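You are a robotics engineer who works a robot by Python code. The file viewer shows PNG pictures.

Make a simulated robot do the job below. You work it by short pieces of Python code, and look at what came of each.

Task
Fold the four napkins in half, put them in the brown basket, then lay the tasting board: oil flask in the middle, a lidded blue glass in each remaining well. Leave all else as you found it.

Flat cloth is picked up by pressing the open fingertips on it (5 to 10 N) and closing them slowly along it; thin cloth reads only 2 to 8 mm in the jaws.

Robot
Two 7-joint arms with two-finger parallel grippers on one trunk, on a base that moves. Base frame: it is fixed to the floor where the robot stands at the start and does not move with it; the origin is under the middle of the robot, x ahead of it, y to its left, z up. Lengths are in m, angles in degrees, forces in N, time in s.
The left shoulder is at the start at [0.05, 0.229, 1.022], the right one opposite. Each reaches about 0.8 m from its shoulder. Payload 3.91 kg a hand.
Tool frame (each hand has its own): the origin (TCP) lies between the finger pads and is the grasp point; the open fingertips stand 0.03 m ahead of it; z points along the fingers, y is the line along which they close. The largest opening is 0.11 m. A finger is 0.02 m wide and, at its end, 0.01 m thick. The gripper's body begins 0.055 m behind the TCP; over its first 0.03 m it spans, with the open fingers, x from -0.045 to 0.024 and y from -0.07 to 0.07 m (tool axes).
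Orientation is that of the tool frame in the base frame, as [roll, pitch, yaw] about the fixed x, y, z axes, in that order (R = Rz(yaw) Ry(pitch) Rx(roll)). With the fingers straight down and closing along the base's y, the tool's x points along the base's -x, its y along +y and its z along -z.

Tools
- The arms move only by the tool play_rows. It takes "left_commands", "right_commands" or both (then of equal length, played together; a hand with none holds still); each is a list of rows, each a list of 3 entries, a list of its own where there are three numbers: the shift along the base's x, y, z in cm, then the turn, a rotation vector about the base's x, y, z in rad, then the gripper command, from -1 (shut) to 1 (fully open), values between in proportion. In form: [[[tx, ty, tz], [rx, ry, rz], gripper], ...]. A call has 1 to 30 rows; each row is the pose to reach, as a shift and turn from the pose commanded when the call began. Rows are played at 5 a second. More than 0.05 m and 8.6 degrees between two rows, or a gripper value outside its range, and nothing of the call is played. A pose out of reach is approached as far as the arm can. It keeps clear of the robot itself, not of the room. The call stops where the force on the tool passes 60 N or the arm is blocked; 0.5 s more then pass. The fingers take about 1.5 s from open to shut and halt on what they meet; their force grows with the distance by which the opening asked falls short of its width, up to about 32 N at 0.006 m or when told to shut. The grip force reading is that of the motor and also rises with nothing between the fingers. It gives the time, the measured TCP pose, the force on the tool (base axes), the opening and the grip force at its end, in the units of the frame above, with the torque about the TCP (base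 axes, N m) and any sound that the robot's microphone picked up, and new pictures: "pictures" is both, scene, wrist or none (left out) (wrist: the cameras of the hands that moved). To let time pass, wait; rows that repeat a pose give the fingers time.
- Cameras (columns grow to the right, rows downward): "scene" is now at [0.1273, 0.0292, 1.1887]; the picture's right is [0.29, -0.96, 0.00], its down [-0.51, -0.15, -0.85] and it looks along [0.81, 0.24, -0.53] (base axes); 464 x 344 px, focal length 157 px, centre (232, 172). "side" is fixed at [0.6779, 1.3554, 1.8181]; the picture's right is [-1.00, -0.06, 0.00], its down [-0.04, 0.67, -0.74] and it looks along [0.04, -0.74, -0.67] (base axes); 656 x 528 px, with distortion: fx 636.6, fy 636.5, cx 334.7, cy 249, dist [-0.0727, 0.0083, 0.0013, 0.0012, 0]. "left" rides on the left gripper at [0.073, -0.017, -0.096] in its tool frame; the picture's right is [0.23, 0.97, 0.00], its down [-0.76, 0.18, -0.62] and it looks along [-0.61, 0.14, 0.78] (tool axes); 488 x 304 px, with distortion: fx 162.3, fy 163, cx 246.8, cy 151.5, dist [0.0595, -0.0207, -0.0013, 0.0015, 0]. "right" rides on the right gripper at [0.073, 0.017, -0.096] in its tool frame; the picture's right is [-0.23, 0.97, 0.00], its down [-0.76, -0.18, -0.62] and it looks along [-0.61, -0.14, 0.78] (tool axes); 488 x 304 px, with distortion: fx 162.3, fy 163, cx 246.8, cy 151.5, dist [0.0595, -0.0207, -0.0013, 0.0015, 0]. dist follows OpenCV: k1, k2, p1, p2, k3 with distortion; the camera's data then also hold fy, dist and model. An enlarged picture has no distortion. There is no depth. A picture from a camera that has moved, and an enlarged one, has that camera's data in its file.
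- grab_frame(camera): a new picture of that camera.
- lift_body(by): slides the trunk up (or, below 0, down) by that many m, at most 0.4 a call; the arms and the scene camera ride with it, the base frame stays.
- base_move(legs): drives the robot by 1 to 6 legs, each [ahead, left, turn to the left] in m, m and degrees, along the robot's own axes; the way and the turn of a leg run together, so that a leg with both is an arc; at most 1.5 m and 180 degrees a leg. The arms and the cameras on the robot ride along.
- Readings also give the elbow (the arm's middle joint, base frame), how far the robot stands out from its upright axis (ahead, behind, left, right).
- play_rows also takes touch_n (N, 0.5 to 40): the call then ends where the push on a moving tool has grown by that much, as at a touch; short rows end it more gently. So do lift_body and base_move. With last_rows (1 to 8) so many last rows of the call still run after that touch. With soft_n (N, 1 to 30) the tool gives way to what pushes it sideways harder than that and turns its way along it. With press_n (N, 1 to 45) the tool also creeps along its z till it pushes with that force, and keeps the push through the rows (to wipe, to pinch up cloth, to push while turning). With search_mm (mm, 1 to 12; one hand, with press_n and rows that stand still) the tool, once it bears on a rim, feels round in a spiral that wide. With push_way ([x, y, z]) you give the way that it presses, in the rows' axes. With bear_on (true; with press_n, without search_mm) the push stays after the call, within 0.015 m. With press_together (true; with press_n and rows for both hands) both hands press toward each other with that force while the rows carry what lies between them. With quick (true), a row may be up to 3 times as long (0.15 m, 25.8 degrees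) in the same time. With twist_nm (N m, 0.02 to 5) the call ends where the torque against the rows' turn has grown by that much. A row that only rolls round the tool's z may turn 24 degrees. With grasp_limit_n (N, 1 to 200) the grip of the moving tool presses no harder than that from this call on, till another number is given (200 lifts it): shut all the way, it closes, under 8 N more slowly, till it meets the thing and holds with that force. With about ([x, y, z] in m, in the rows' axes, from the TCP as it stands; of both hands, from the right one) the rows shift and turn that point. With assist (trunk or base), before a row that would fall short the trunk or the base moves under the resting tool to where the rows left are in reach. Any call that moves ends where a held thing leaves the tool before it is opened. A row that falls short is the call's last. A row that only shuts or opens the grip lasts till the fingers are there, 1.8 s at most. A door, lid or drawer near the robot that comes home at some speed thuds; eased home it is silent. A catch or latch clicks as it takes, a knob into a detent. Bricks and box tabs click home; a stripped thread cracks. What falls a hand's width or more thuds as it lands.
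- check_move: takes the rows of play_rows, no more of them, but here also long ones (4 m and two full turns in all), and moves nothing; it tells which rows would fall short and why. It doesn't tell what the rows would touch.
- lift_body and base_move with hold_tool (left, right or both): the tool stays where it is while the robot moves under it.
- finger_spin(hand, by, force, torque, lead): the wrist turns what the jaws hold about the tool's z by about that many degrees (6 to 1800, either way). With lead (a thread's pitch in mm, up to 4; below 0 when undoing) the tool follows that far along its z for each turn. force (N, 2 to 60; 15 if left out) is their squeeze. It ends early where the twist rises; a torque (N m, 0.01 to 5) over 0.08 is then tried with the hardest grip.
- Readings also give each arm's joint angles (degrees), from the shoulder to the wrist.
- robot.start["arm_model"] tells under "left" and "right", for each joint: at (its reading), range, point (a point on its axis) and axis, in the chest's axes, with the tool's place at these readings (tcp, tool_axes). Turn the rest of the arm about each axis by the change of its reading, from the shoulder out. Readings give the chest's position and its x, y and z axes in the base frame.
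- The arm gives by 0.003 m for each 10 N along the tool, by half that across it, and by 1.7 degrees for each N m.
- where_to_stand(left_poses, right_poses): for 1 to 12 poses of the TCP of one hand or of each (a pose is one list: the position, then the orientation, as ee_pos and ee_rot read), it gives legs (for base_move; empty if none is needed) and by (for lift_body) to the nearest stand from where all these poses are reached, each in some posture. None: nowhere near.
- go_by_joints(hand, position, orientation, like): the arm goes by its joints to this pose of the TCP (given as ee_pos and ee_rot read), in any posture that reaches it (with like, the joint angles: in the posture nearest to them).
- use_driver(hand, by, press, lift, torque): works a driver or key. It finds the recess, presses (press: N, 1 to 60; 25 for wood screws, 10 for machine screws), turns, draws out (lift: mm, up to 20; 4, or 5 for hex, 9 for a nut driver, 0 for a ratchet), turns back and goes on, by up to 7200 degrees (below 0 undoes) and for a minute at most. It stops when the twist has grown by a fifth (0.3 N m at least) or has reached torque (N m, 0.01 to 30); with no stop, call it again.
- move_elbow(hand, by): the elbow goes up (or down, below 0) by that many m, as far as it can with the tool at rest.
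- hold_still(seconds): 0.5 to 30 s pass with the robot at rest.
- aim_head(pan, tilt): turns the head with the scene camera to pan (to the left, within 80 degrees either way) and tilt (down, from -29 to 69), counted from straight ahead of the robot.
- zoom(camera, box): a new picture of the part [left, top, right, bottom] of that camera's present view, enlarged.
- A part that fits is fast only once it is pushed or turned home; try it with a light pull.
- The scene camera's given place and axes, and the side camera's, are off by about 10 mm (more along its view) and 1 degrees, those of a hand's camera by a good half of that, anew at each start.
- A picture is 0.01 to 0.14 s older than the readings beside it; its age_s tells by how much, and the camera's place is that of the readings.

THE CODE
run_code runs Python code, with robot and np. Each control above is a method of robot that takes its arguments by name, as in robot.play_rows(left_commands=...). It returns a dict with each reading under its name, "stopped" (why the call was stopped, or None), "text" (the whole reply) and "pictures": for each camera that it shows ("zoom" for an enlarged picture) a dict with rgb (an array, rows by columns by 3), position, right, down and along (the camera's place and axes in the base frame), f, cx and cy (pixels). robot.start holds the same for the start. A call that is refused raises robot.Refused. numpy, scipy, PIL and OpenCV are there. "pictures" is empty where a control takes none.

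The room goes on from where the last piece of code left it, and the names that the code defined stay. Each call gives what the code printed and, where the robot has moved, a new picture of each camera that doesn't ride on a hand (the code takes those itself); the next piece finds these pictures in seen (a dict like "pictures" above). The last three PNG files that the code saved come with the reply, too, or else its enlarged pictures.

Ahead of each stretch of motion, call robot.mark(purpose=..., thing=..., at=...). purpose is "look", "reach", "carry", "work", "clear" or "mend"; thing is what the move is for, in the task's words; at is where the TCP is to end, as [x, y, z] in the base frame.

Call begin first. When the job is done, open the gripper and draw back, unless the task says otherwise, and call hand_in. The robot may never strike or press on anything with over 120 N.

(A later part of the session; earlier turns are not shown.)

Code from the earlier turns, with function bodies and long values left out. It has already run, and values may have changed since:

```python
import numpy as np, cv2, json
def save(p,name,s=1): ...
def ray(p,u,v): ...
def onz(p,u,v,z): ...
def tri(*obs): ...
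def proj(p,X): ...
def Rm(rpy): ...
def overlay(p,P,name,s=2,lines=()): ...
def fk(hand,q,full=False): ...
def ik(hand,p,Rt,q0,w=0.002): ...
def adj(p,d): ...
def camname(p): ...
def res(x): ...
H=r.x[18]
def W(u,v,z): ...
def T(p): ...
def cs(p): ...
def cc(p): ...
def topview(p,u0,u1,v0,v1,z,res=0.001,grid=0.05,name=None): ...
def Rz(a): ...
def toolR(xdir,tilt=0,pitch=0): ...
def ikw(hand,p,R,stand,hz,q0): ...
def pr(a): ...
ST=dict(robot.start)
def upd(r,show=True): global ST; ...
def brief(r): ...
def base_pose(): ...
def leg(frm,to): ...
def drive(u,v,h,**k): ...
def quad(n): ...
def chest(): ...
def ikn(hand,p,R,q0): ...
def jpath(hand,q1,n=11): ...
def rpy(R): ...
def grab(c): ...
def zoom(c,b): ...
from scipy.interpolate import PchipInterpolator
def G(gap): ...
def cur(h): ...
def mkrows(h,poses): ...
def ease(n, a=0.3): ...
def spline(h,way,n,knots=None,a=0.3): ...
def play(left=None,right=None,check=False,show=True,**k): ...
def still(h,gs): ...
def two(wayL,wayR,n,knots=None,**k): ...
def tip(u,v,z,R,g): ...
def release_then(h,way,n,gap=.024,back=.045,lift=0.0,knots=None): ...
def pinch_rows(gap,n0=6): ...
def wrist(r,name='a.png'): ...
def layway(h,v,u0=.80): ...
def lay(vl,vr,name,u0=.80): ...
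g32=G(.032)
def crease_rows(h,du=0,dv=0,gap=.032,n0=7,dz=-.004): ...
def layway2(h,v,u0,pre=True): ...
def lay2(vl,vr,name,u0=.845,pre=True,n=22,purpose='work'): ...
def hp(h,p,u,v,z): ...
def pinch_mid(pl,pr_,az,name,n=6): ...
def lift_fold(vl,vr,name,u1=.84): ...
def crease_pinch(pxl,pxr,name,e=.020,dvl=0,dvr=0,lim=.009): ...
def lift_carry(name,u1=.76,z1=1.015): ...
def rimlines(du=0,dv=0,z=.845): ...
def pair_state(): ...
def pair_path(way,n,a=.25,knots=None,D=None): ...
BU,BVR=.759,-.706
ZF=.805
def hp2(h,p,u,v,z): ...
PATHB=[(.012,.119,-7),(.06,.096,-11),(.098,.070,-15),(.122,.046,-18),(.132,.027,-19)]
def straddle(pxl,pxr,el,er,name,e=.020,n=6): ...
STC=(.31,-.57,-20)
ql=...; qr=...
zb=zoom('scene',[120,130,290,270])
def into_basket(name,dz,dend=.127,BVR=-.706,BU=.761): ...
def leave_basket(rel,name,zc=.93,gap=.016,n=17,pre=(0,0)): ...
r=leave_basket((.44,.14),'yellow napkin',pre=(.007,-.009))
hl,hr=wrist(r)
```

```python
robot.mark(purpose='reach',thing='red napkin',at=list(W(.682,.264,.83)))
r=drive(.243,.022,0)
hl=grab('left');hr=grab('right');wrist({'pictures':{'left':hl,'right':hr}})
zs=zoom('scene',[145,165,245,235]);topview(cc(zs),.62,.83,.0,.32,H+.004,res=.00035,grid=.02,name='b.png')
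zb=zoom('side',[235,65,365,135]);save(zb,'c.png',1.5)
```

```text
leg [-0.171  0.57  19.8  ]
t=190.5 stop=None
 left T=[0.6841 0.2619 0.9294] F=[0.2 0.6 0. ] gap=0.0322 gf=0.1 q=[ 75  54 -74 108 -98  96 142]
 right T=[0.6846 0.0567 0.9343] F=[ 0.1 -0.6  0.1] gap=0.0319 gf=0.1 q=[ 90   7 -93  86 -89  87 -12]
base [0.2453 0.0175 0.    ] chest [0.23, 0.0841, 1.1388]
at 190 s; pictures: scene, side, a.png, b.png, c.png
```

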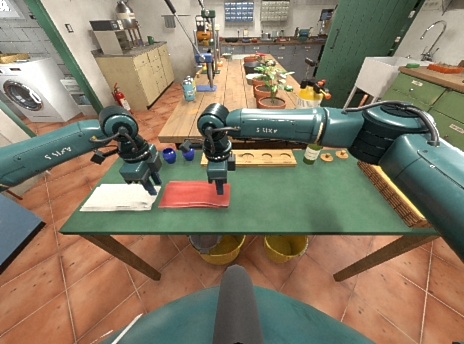

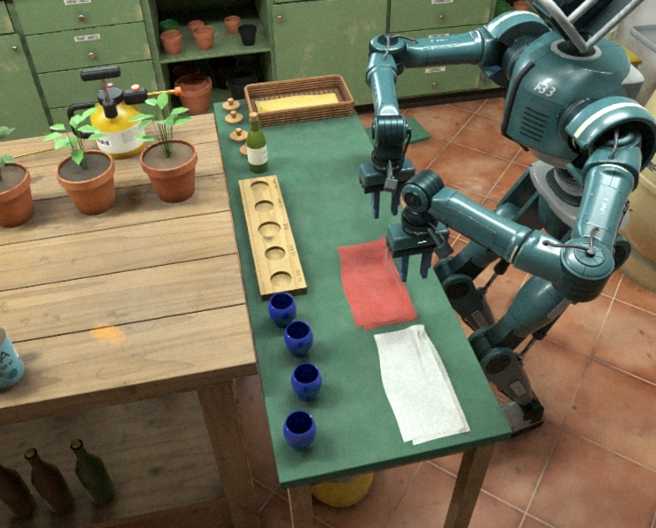

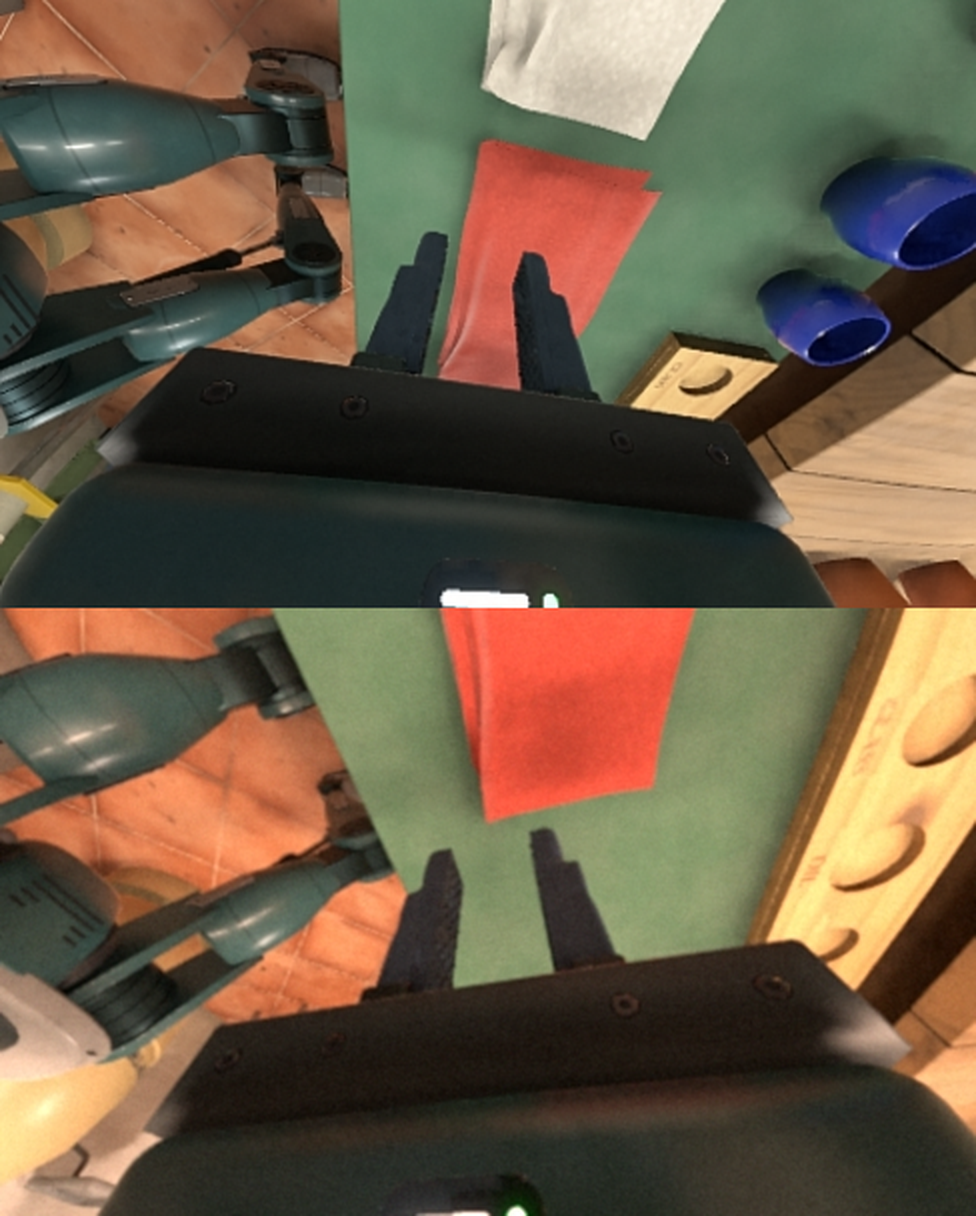

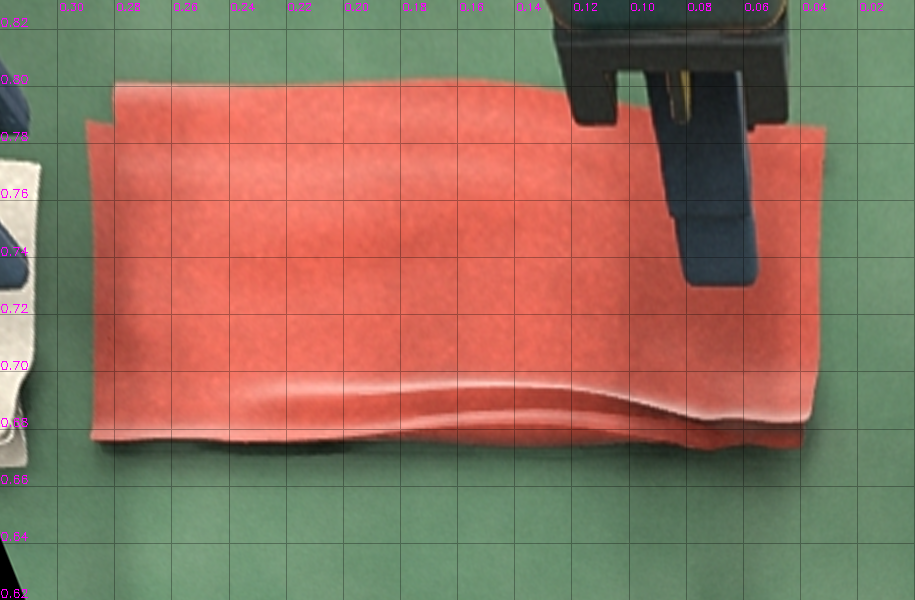

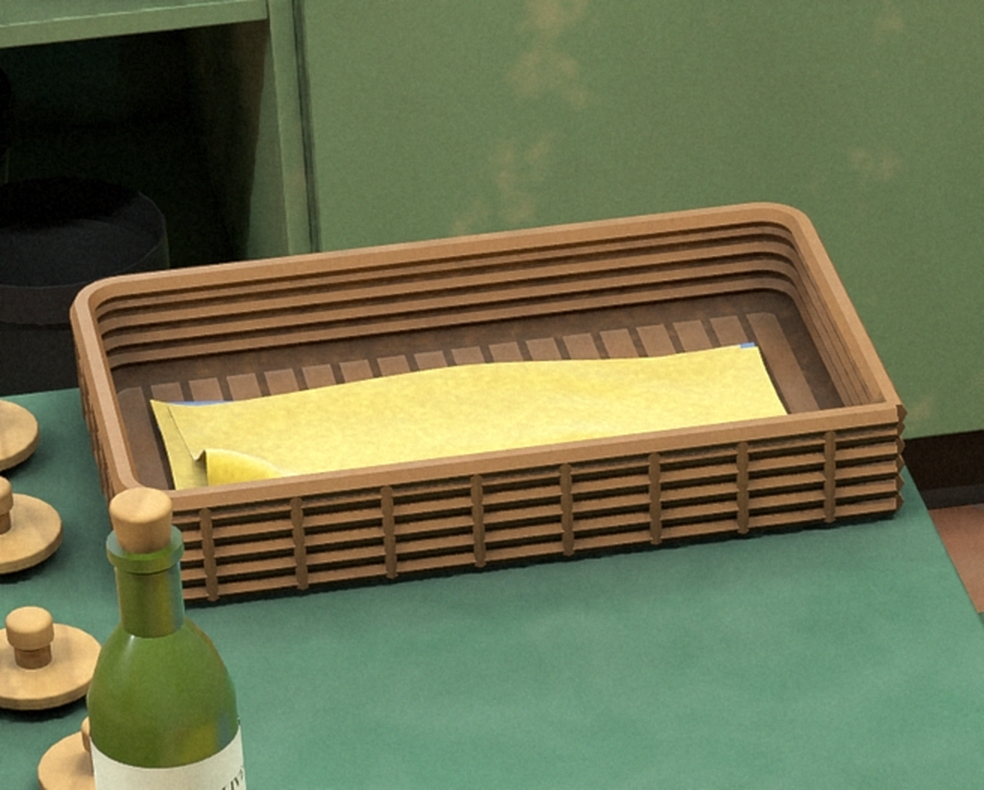

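```python
r=straddle((477,168),(482,792),(520,147),(530,812),'red napkin')
hl,hr=wrist(r)
```

```text
[0.6765 0.2747 0.805 ] [0.6757 0.0563 0.808 ] 0.292324106613255 0.034915135625474936
(np.float64(0.6804810615662307), np.float64(0.26711962111936494)) (np.float64(0.6796653348276993), np.float64(0.06011962111936496))
t=192.1 stop=None
 left T=[0.6806 0.2678 0.8521] F=[ 0.2  0.2 -0.1] gap=0.0322 gf=0.1 q=[  67   54  -78  106 -105   87  140]
 right T=[0.68   0.0602 0.8563] F=[ 0.1 -0.   0.6] gap=0.0319 gf=0.0 q=[ 83   6 -98  83 -96  80 -11]
  > left joints allow a turn about the tool's z of: [310.0, -30.0]
  > right joints allow a turn about the tool's z of: [180.0, -160.0]
at 192 s; pictures: scene, side, a.png
```

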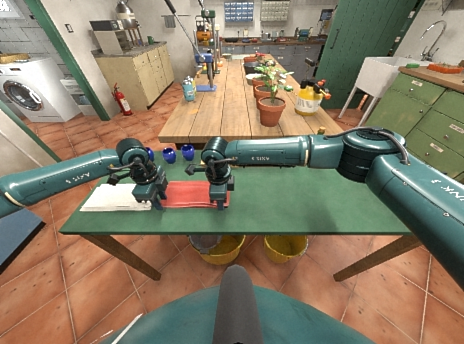

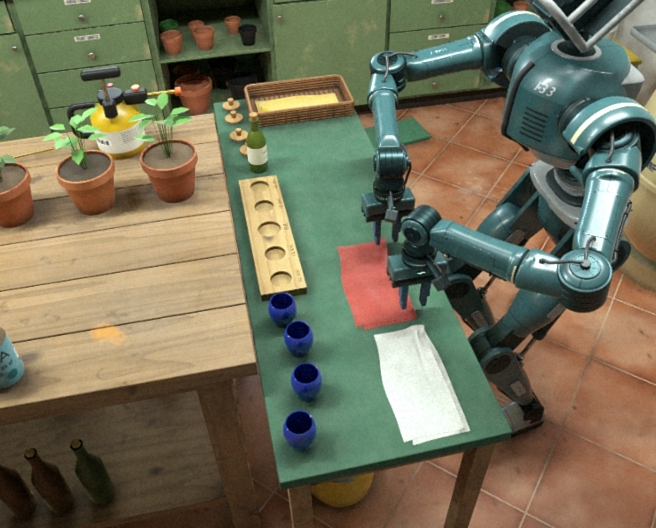

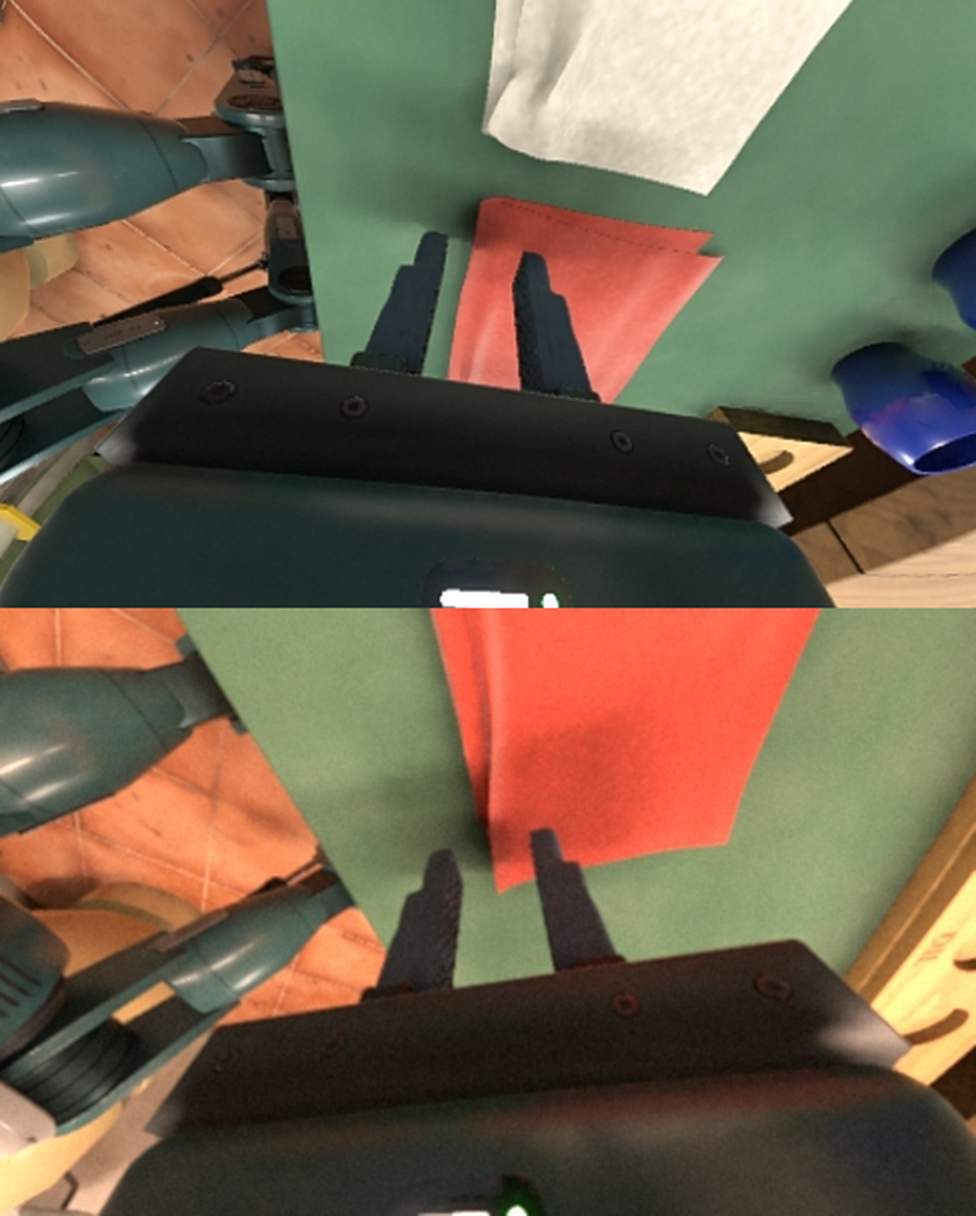

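```python
r=crease_pinch((477,226),(488,835),'red napkin',e=.020)
hl,hr=wrist(r)
assert r['stopped'] is None and r['left_finger_gap']>.0012 and r['right_finger_gap']>.0012
r=lift_carry('red napkin',u1=.745)
hl,hr=wrist(r,'d.png')
save(zoom('scene',[115,105,255,215]),'c.png',2)
save(zoom('side',[300,170,440,300]),'b.png',1.5)
```

```text
[0.6764 0.2765 0.804 ] [0.6776 0.0646 0.808 ] -0.000182475799783699 0.0015474036767935129
t=195.8 stop=None
 left T=[0.6931 0.2666 0.8306] F=[-2.1 -1.2  3.3] gap=0.0019 gf=31.7 q=[  65   52  -79  101 -107   84  138]
 right T=[0.6943 0.0614 0.8345] F=[-2.8 -0.4  7.2] gap=0.0029 gf=5.2 q=[ 81   4 -99  78 -97  78 -15]
  > left joints allow a turn about the tool's z of: [310.0, -30.0]
  > right joints allow a turn about the tool's z of: [190.0, -150.0]
t=199.1 stop=None
 left T=[0.7465 0.2663 1.0119] F=[ 0.1 -0.2  0. ] gap=0.0019 gf=31.5 q=[ 87  46 -74  91 -92 103 134]
 right T=[0.7463 0.0612 1.016 ] F=[-0.2  0.6 -0.1] gap=0.0026 gf=4.6 q=[ 97   2 -88  66 -84  95 -25]
  > left joints allow a turn about the tool's z of: [300.0, -40.0]
  > right joints allow a turn about the tool's z of: [200.0, -140.0]
at 199 s; pictures: scene, side, d.png, c.png, b.png
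```

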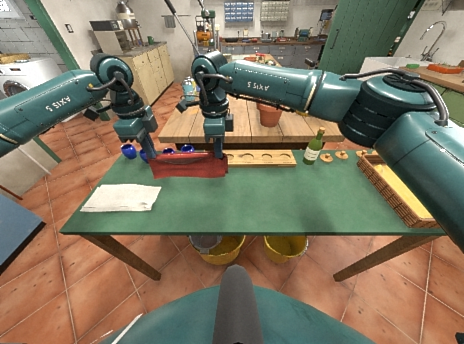

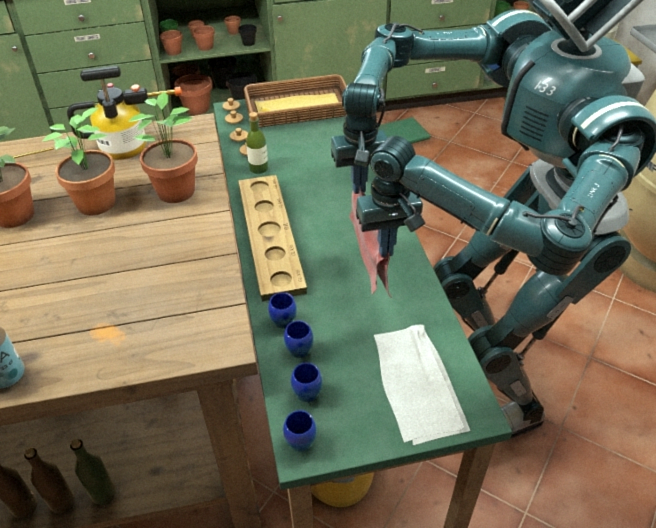

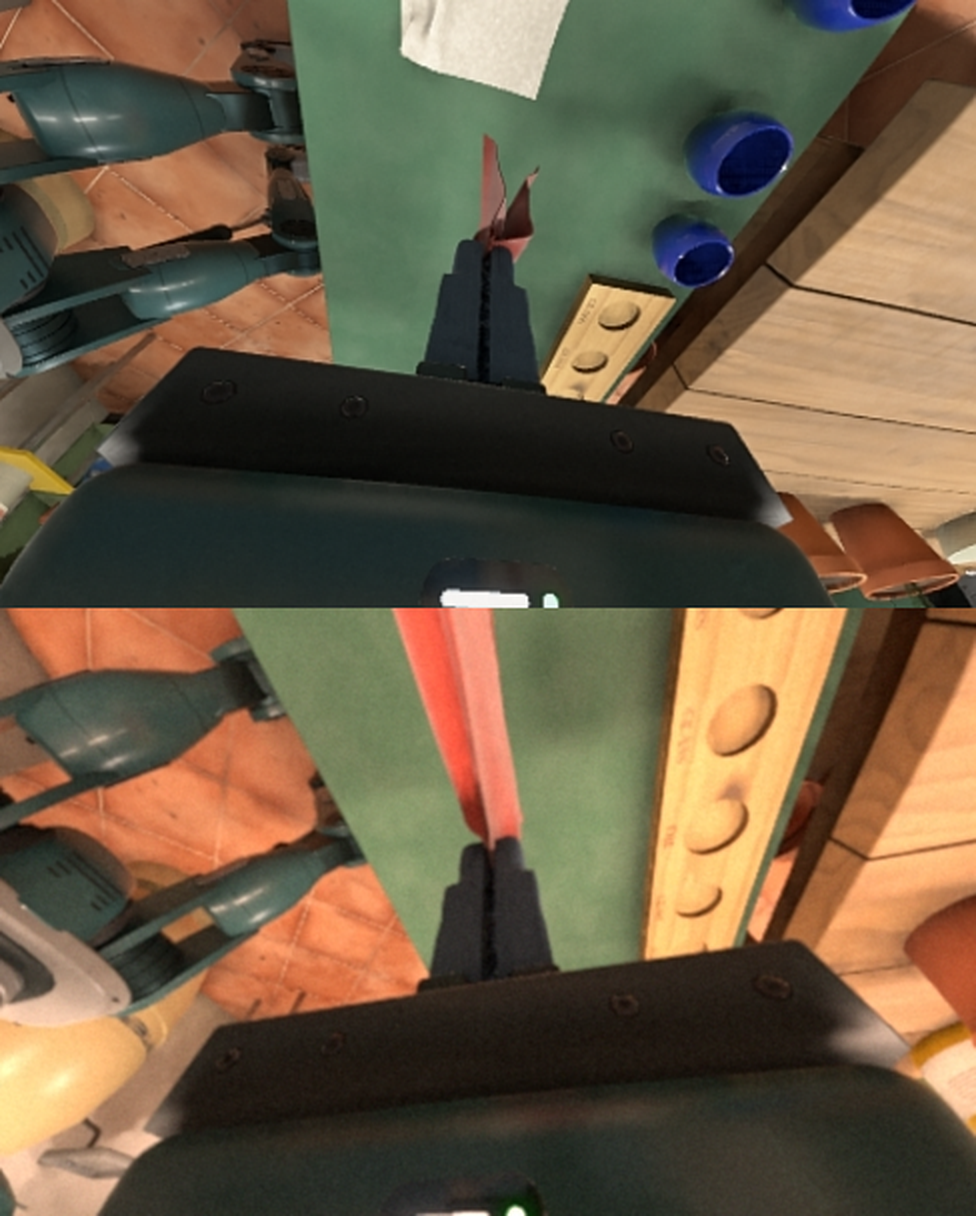

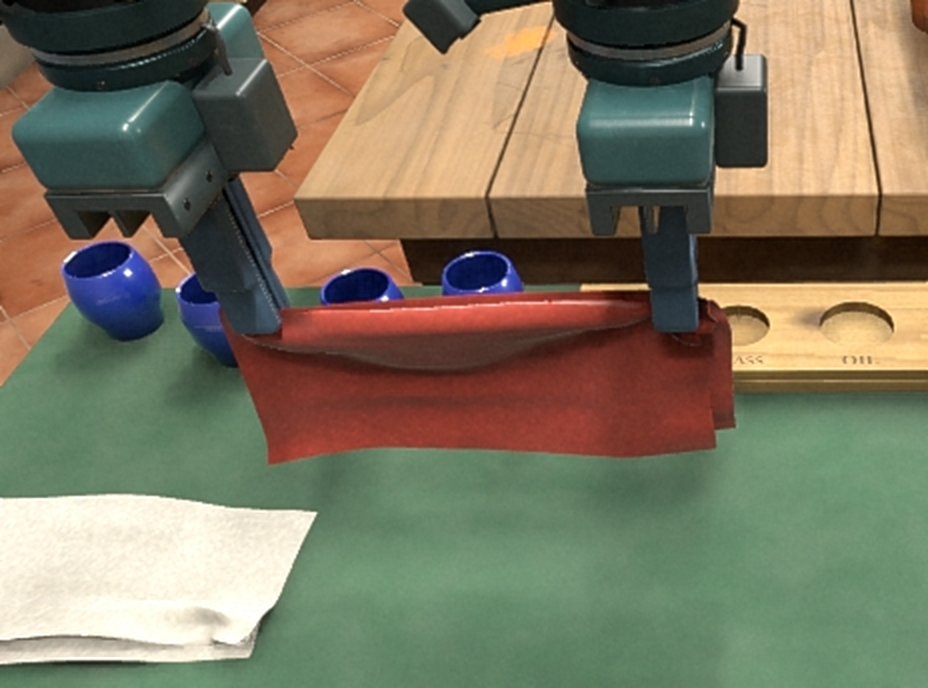

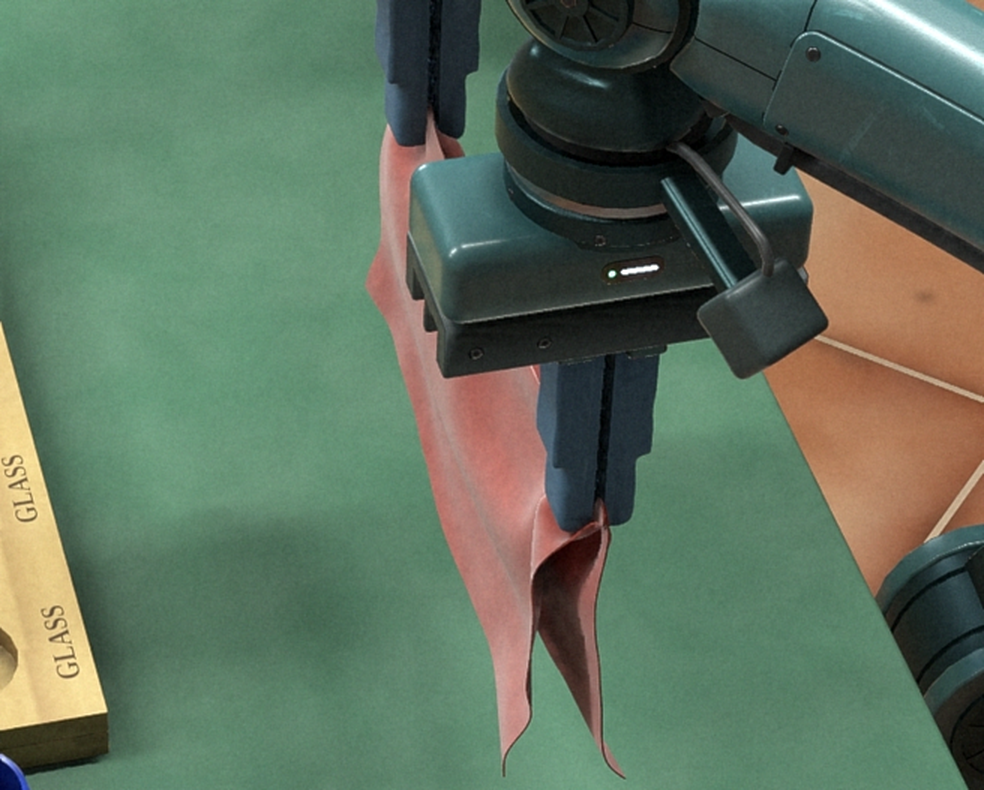

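```python
STC=(.30,-.57,-20)
robot.mark(purpose='carry',thing='red napkin',at=list(W(.8625,-.565,.87)))
r=drive(*STC)
zb=zoom('scene',[120,130,290,270]);save(zb,'c.png',2)
topview(cc(zb),.58,.95,-.76,-.50,.845,res=.0004,grid=.02,name='b.png')
hl=grab('left');hr=grab('right');wrist({'pictures':{'left':hl,'right':hr}});print(pair_state())
```

```text
leg [  0.157  -0.572 -20.   ]
t=204.6 stop=None
 left T=[ 0.8572 -0.4993  1.0124] F=[ 0.1 -1.3  0.2] gap=0.0019 gf=32.3 q=[ 87  46 -74  91 -92 103 134]
 right T=[ 0.7872 -0.6927  1.0158] F=[0.2 1.2 0.4] gap=0.0024 gf=3.8 q=[ 97   2 -88  66 -84  95 -25]
base [  0.3     -0.5613 -20.    ] chest [0.4485, -0.4556, 1.1408]
(array([ 0.8222, -0.5961,  0.9841, 70.1103, -0.0007]), np.float64(0.20558647441035435))
at 206 s; pictures: scene, side, c.png, b.png, a.png
```

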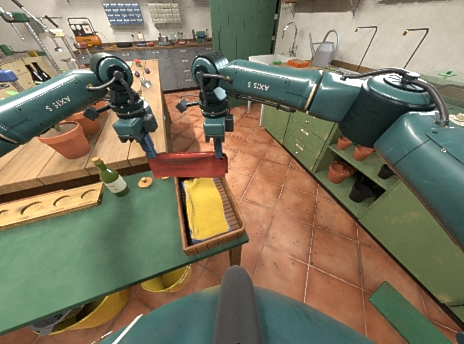

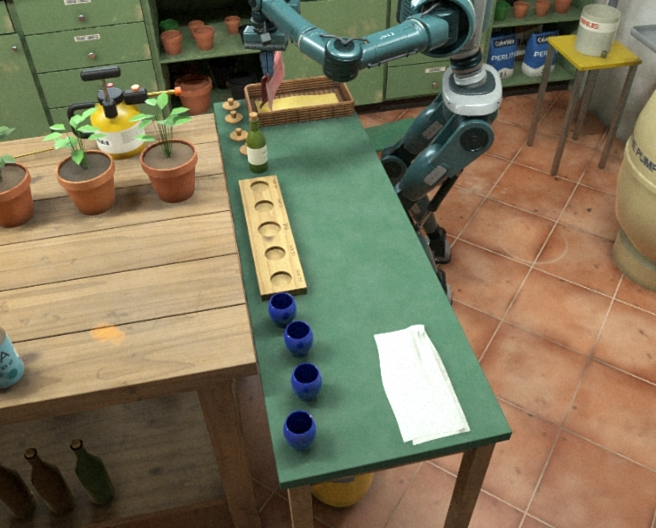

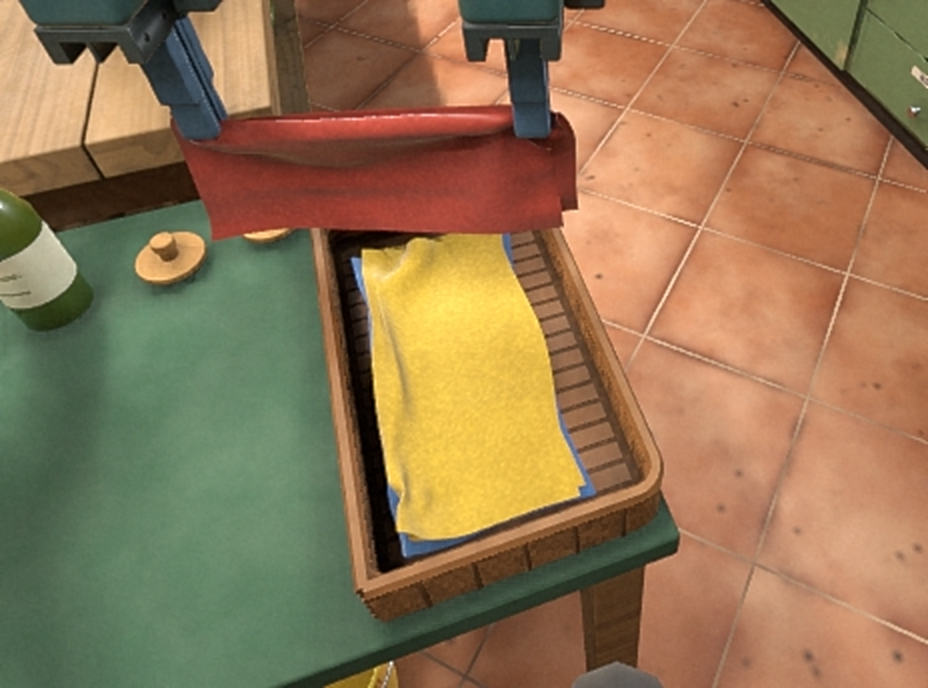

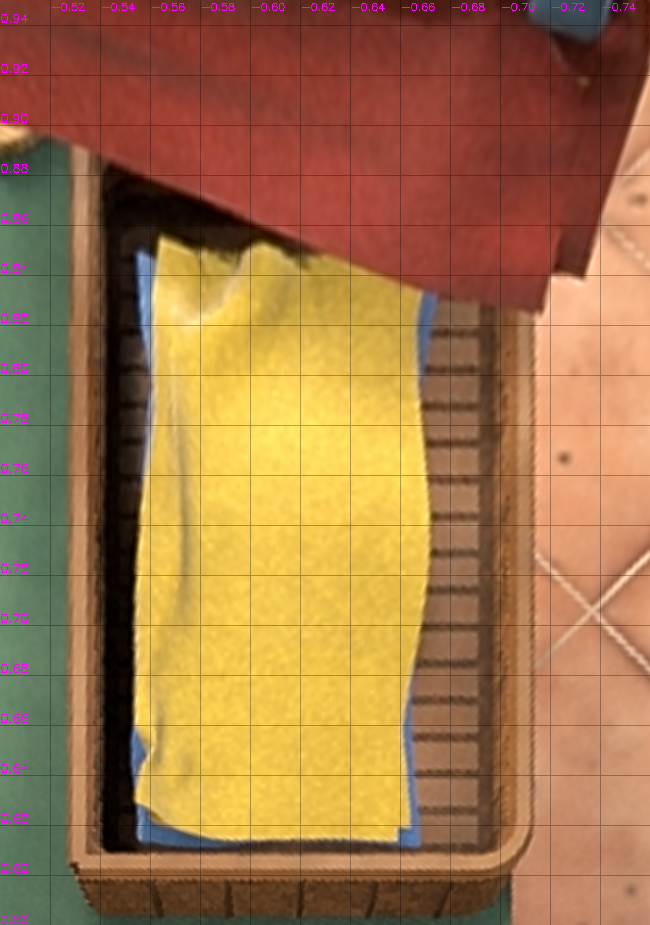

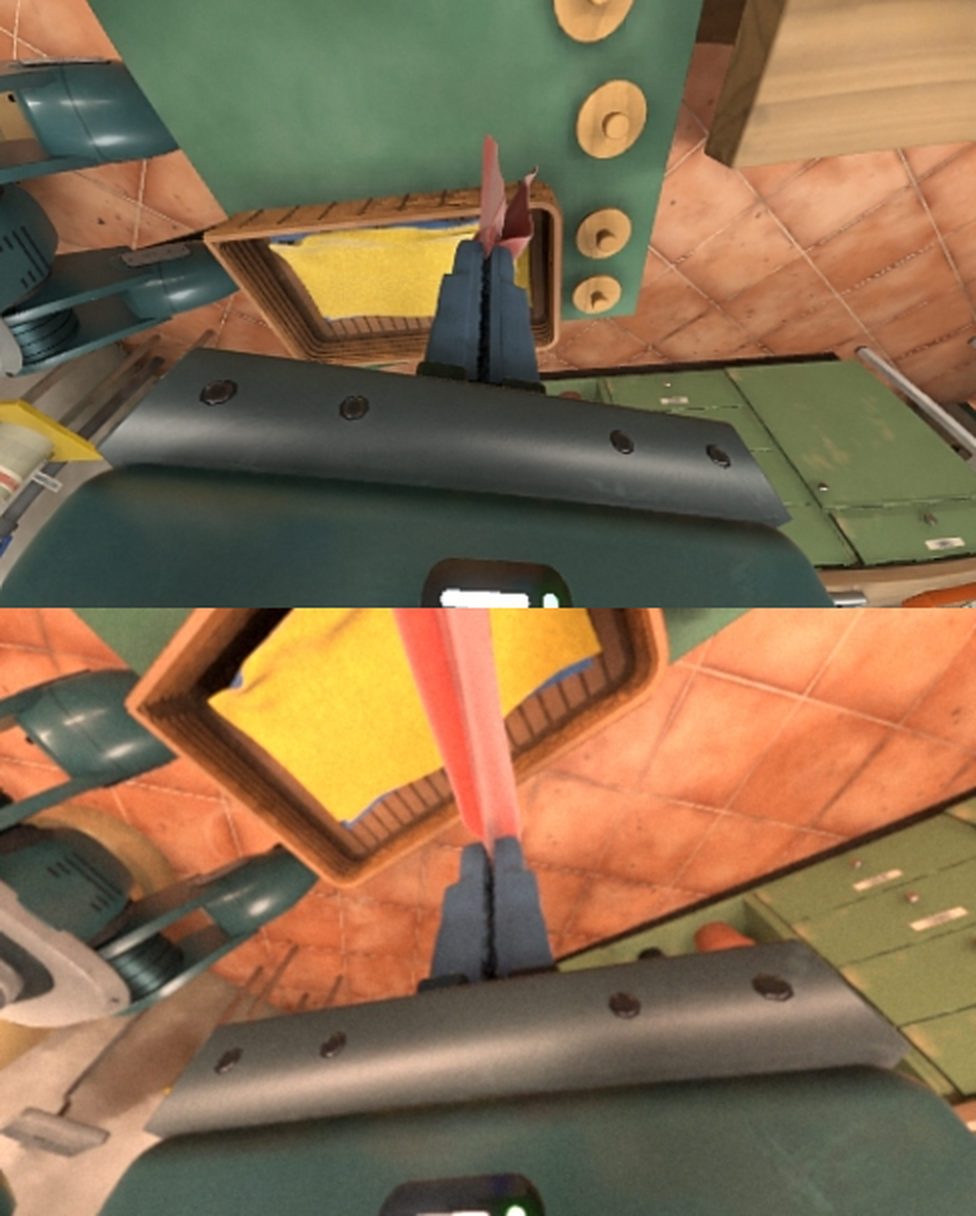

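```python
r=into_basket('red napkin',.002,dend=.129,BVR=-.705)
hl,hr=wrist(r)
save(zoom('scene',[140,140,280,270]),'c.png',2)
save(zoom('side',[235,45,375,150]),'b.png',1.5)
```

```text
every row is in reach
every row is in reach
t=213.6 stop=None
 left T=[ 0.8628 -0.5657  0.8603] F=[-1.6  0.3  0.1] gap=0.0019 gf=31.8 q=[ 68  44 -75  87 -96  72  59]
 right T=[ 0.6582 -0.567   0.8642] F=[ 1.2 -0.5 -0.2] gap=0.0024 gf=4.1 q=[  88  -19 -106   79  -93   93   79]
  > left joints allow a turn about the tool's z of: [230.0, -110.0]
  > right joints allow a turn about the tool's z of: [90.0, -250.0]
(array([  0.7604,  -0.5761,   0.8339,   0.3233, -19.2982]), np.float64(0.20456969191220745))
at 214 s; pictures: scene, side, a.png, c.png, b.png
```

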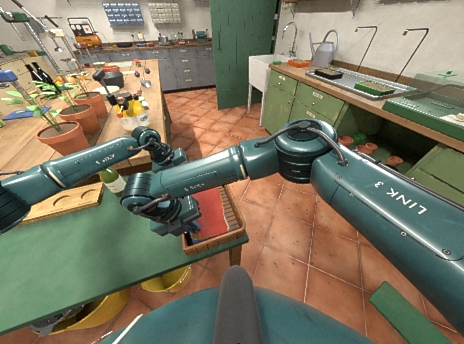

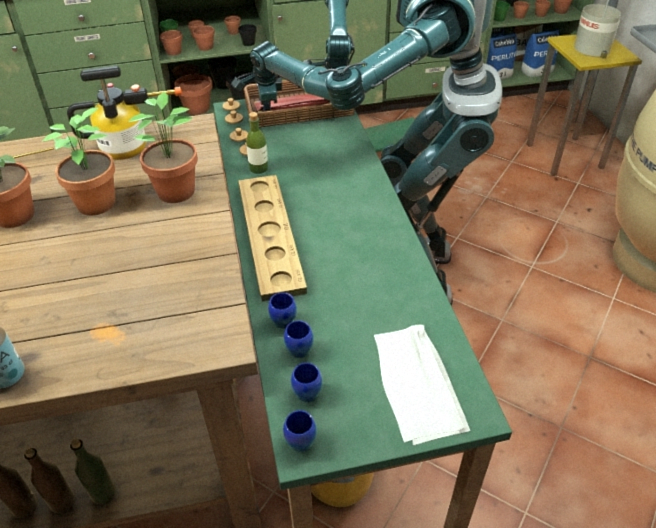

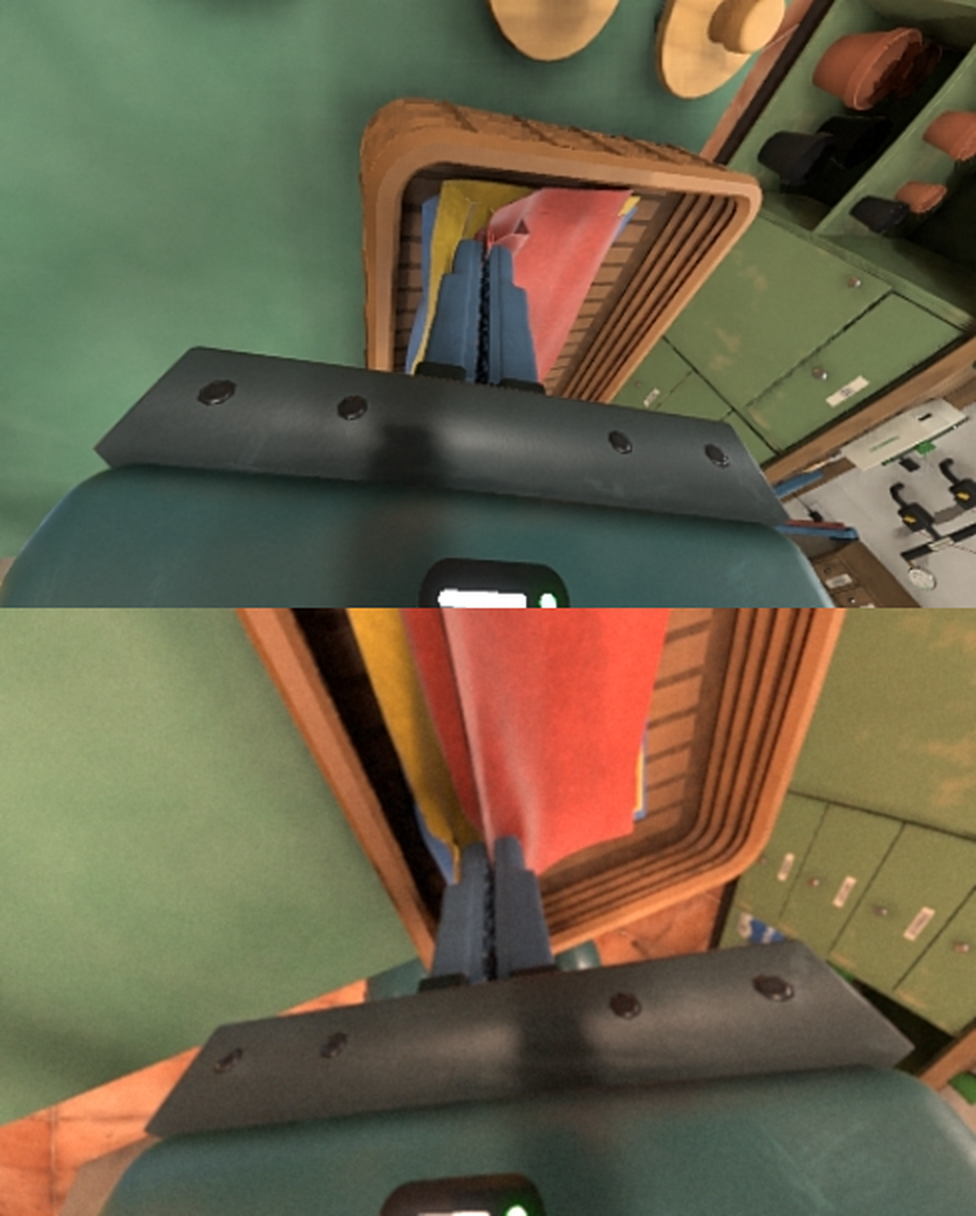

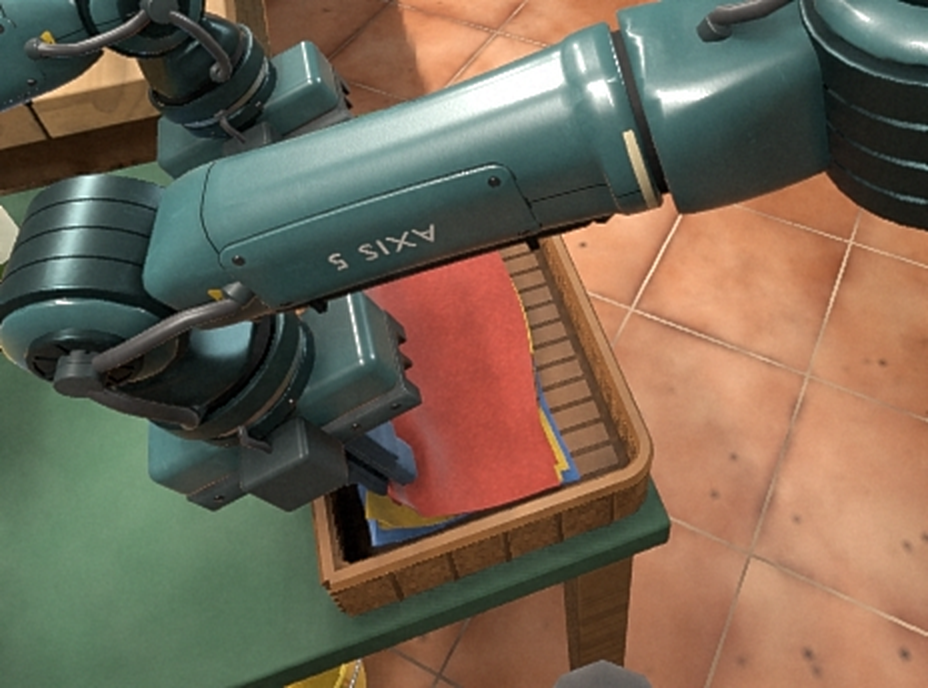

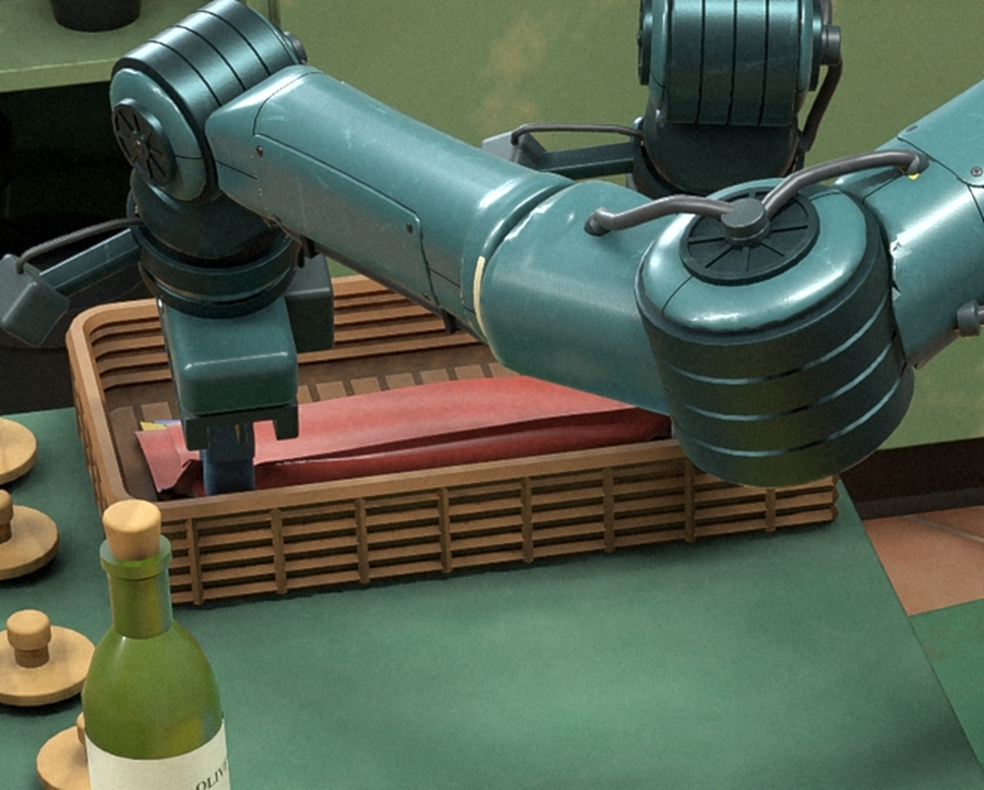

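```python
r=leave_basket((.43,.14),'red napkin')
hl,hr=wrist(r)
save(zoom('scene',[140,140,280,270]),'c.png',2)
save(zoom('side',[235,45,375,150]),'b.png',1.5)
```

```text
every row is in reach
Traceback (most recent call last):
  File "code59", line 1, in <module>
    r=leave_basket((.43,.14),'red napkin')
  File "code53", line 16, in leave_basket
    return play(A,B,pictures='wrist')
  File "code16", line 28, in play
    r=upd(robot.play_rows(**a,**k),show)
          ~~~~~~~~~~~~~~~^^^^^^^^^
Refused: row 9 steps farther than a row can; nothing moved
at 214 s; pictures: scene, side
```

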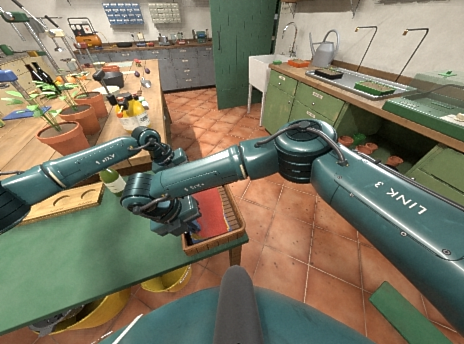

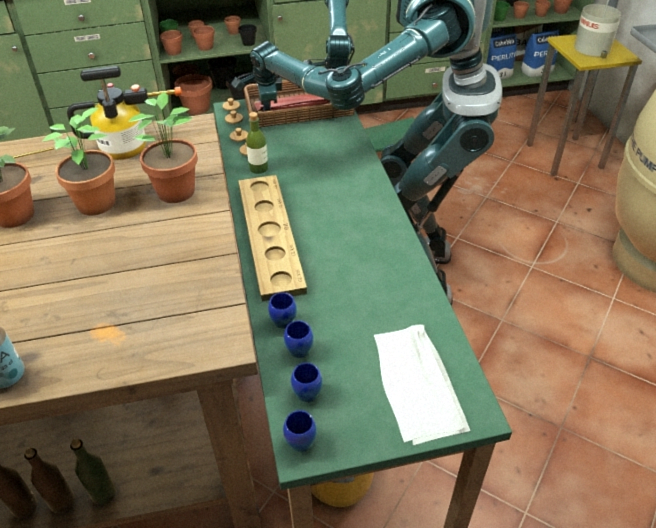

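```python
r=leave_basket((.43,.14),'red napkin',n=19)
hl,hr=wrist(r)
save(zoom('scene',[140,140,280,270]),'c.png',2)
save(zoom('side',[235,45,375,150]),'b.png',1.5)
```

```text
every row is in reach
t=218.2 stop=None
 left T=[ 0.788  -0.4805  0.9304] F=[ 0.3  0.2 -0.2] gap=0.0324 gf=0.0 q=[ 75  55 -76 110 -97  95 143]
 right T=[ 0.7162 -0.6721  0.9338] F=[-0.2 -0.7  0.2] gap=0.0324 gf=0.0 q=[ 92   8 -95  89 -88  85 -10]
  > left joints allow a turn about the tool's z of: [310.0, -30.0]
  > right joints allow a turn about the tool's z of: [180.0, -160.0]
at 218 s; pictures: scene, side, a.png, c.png, b.png
```

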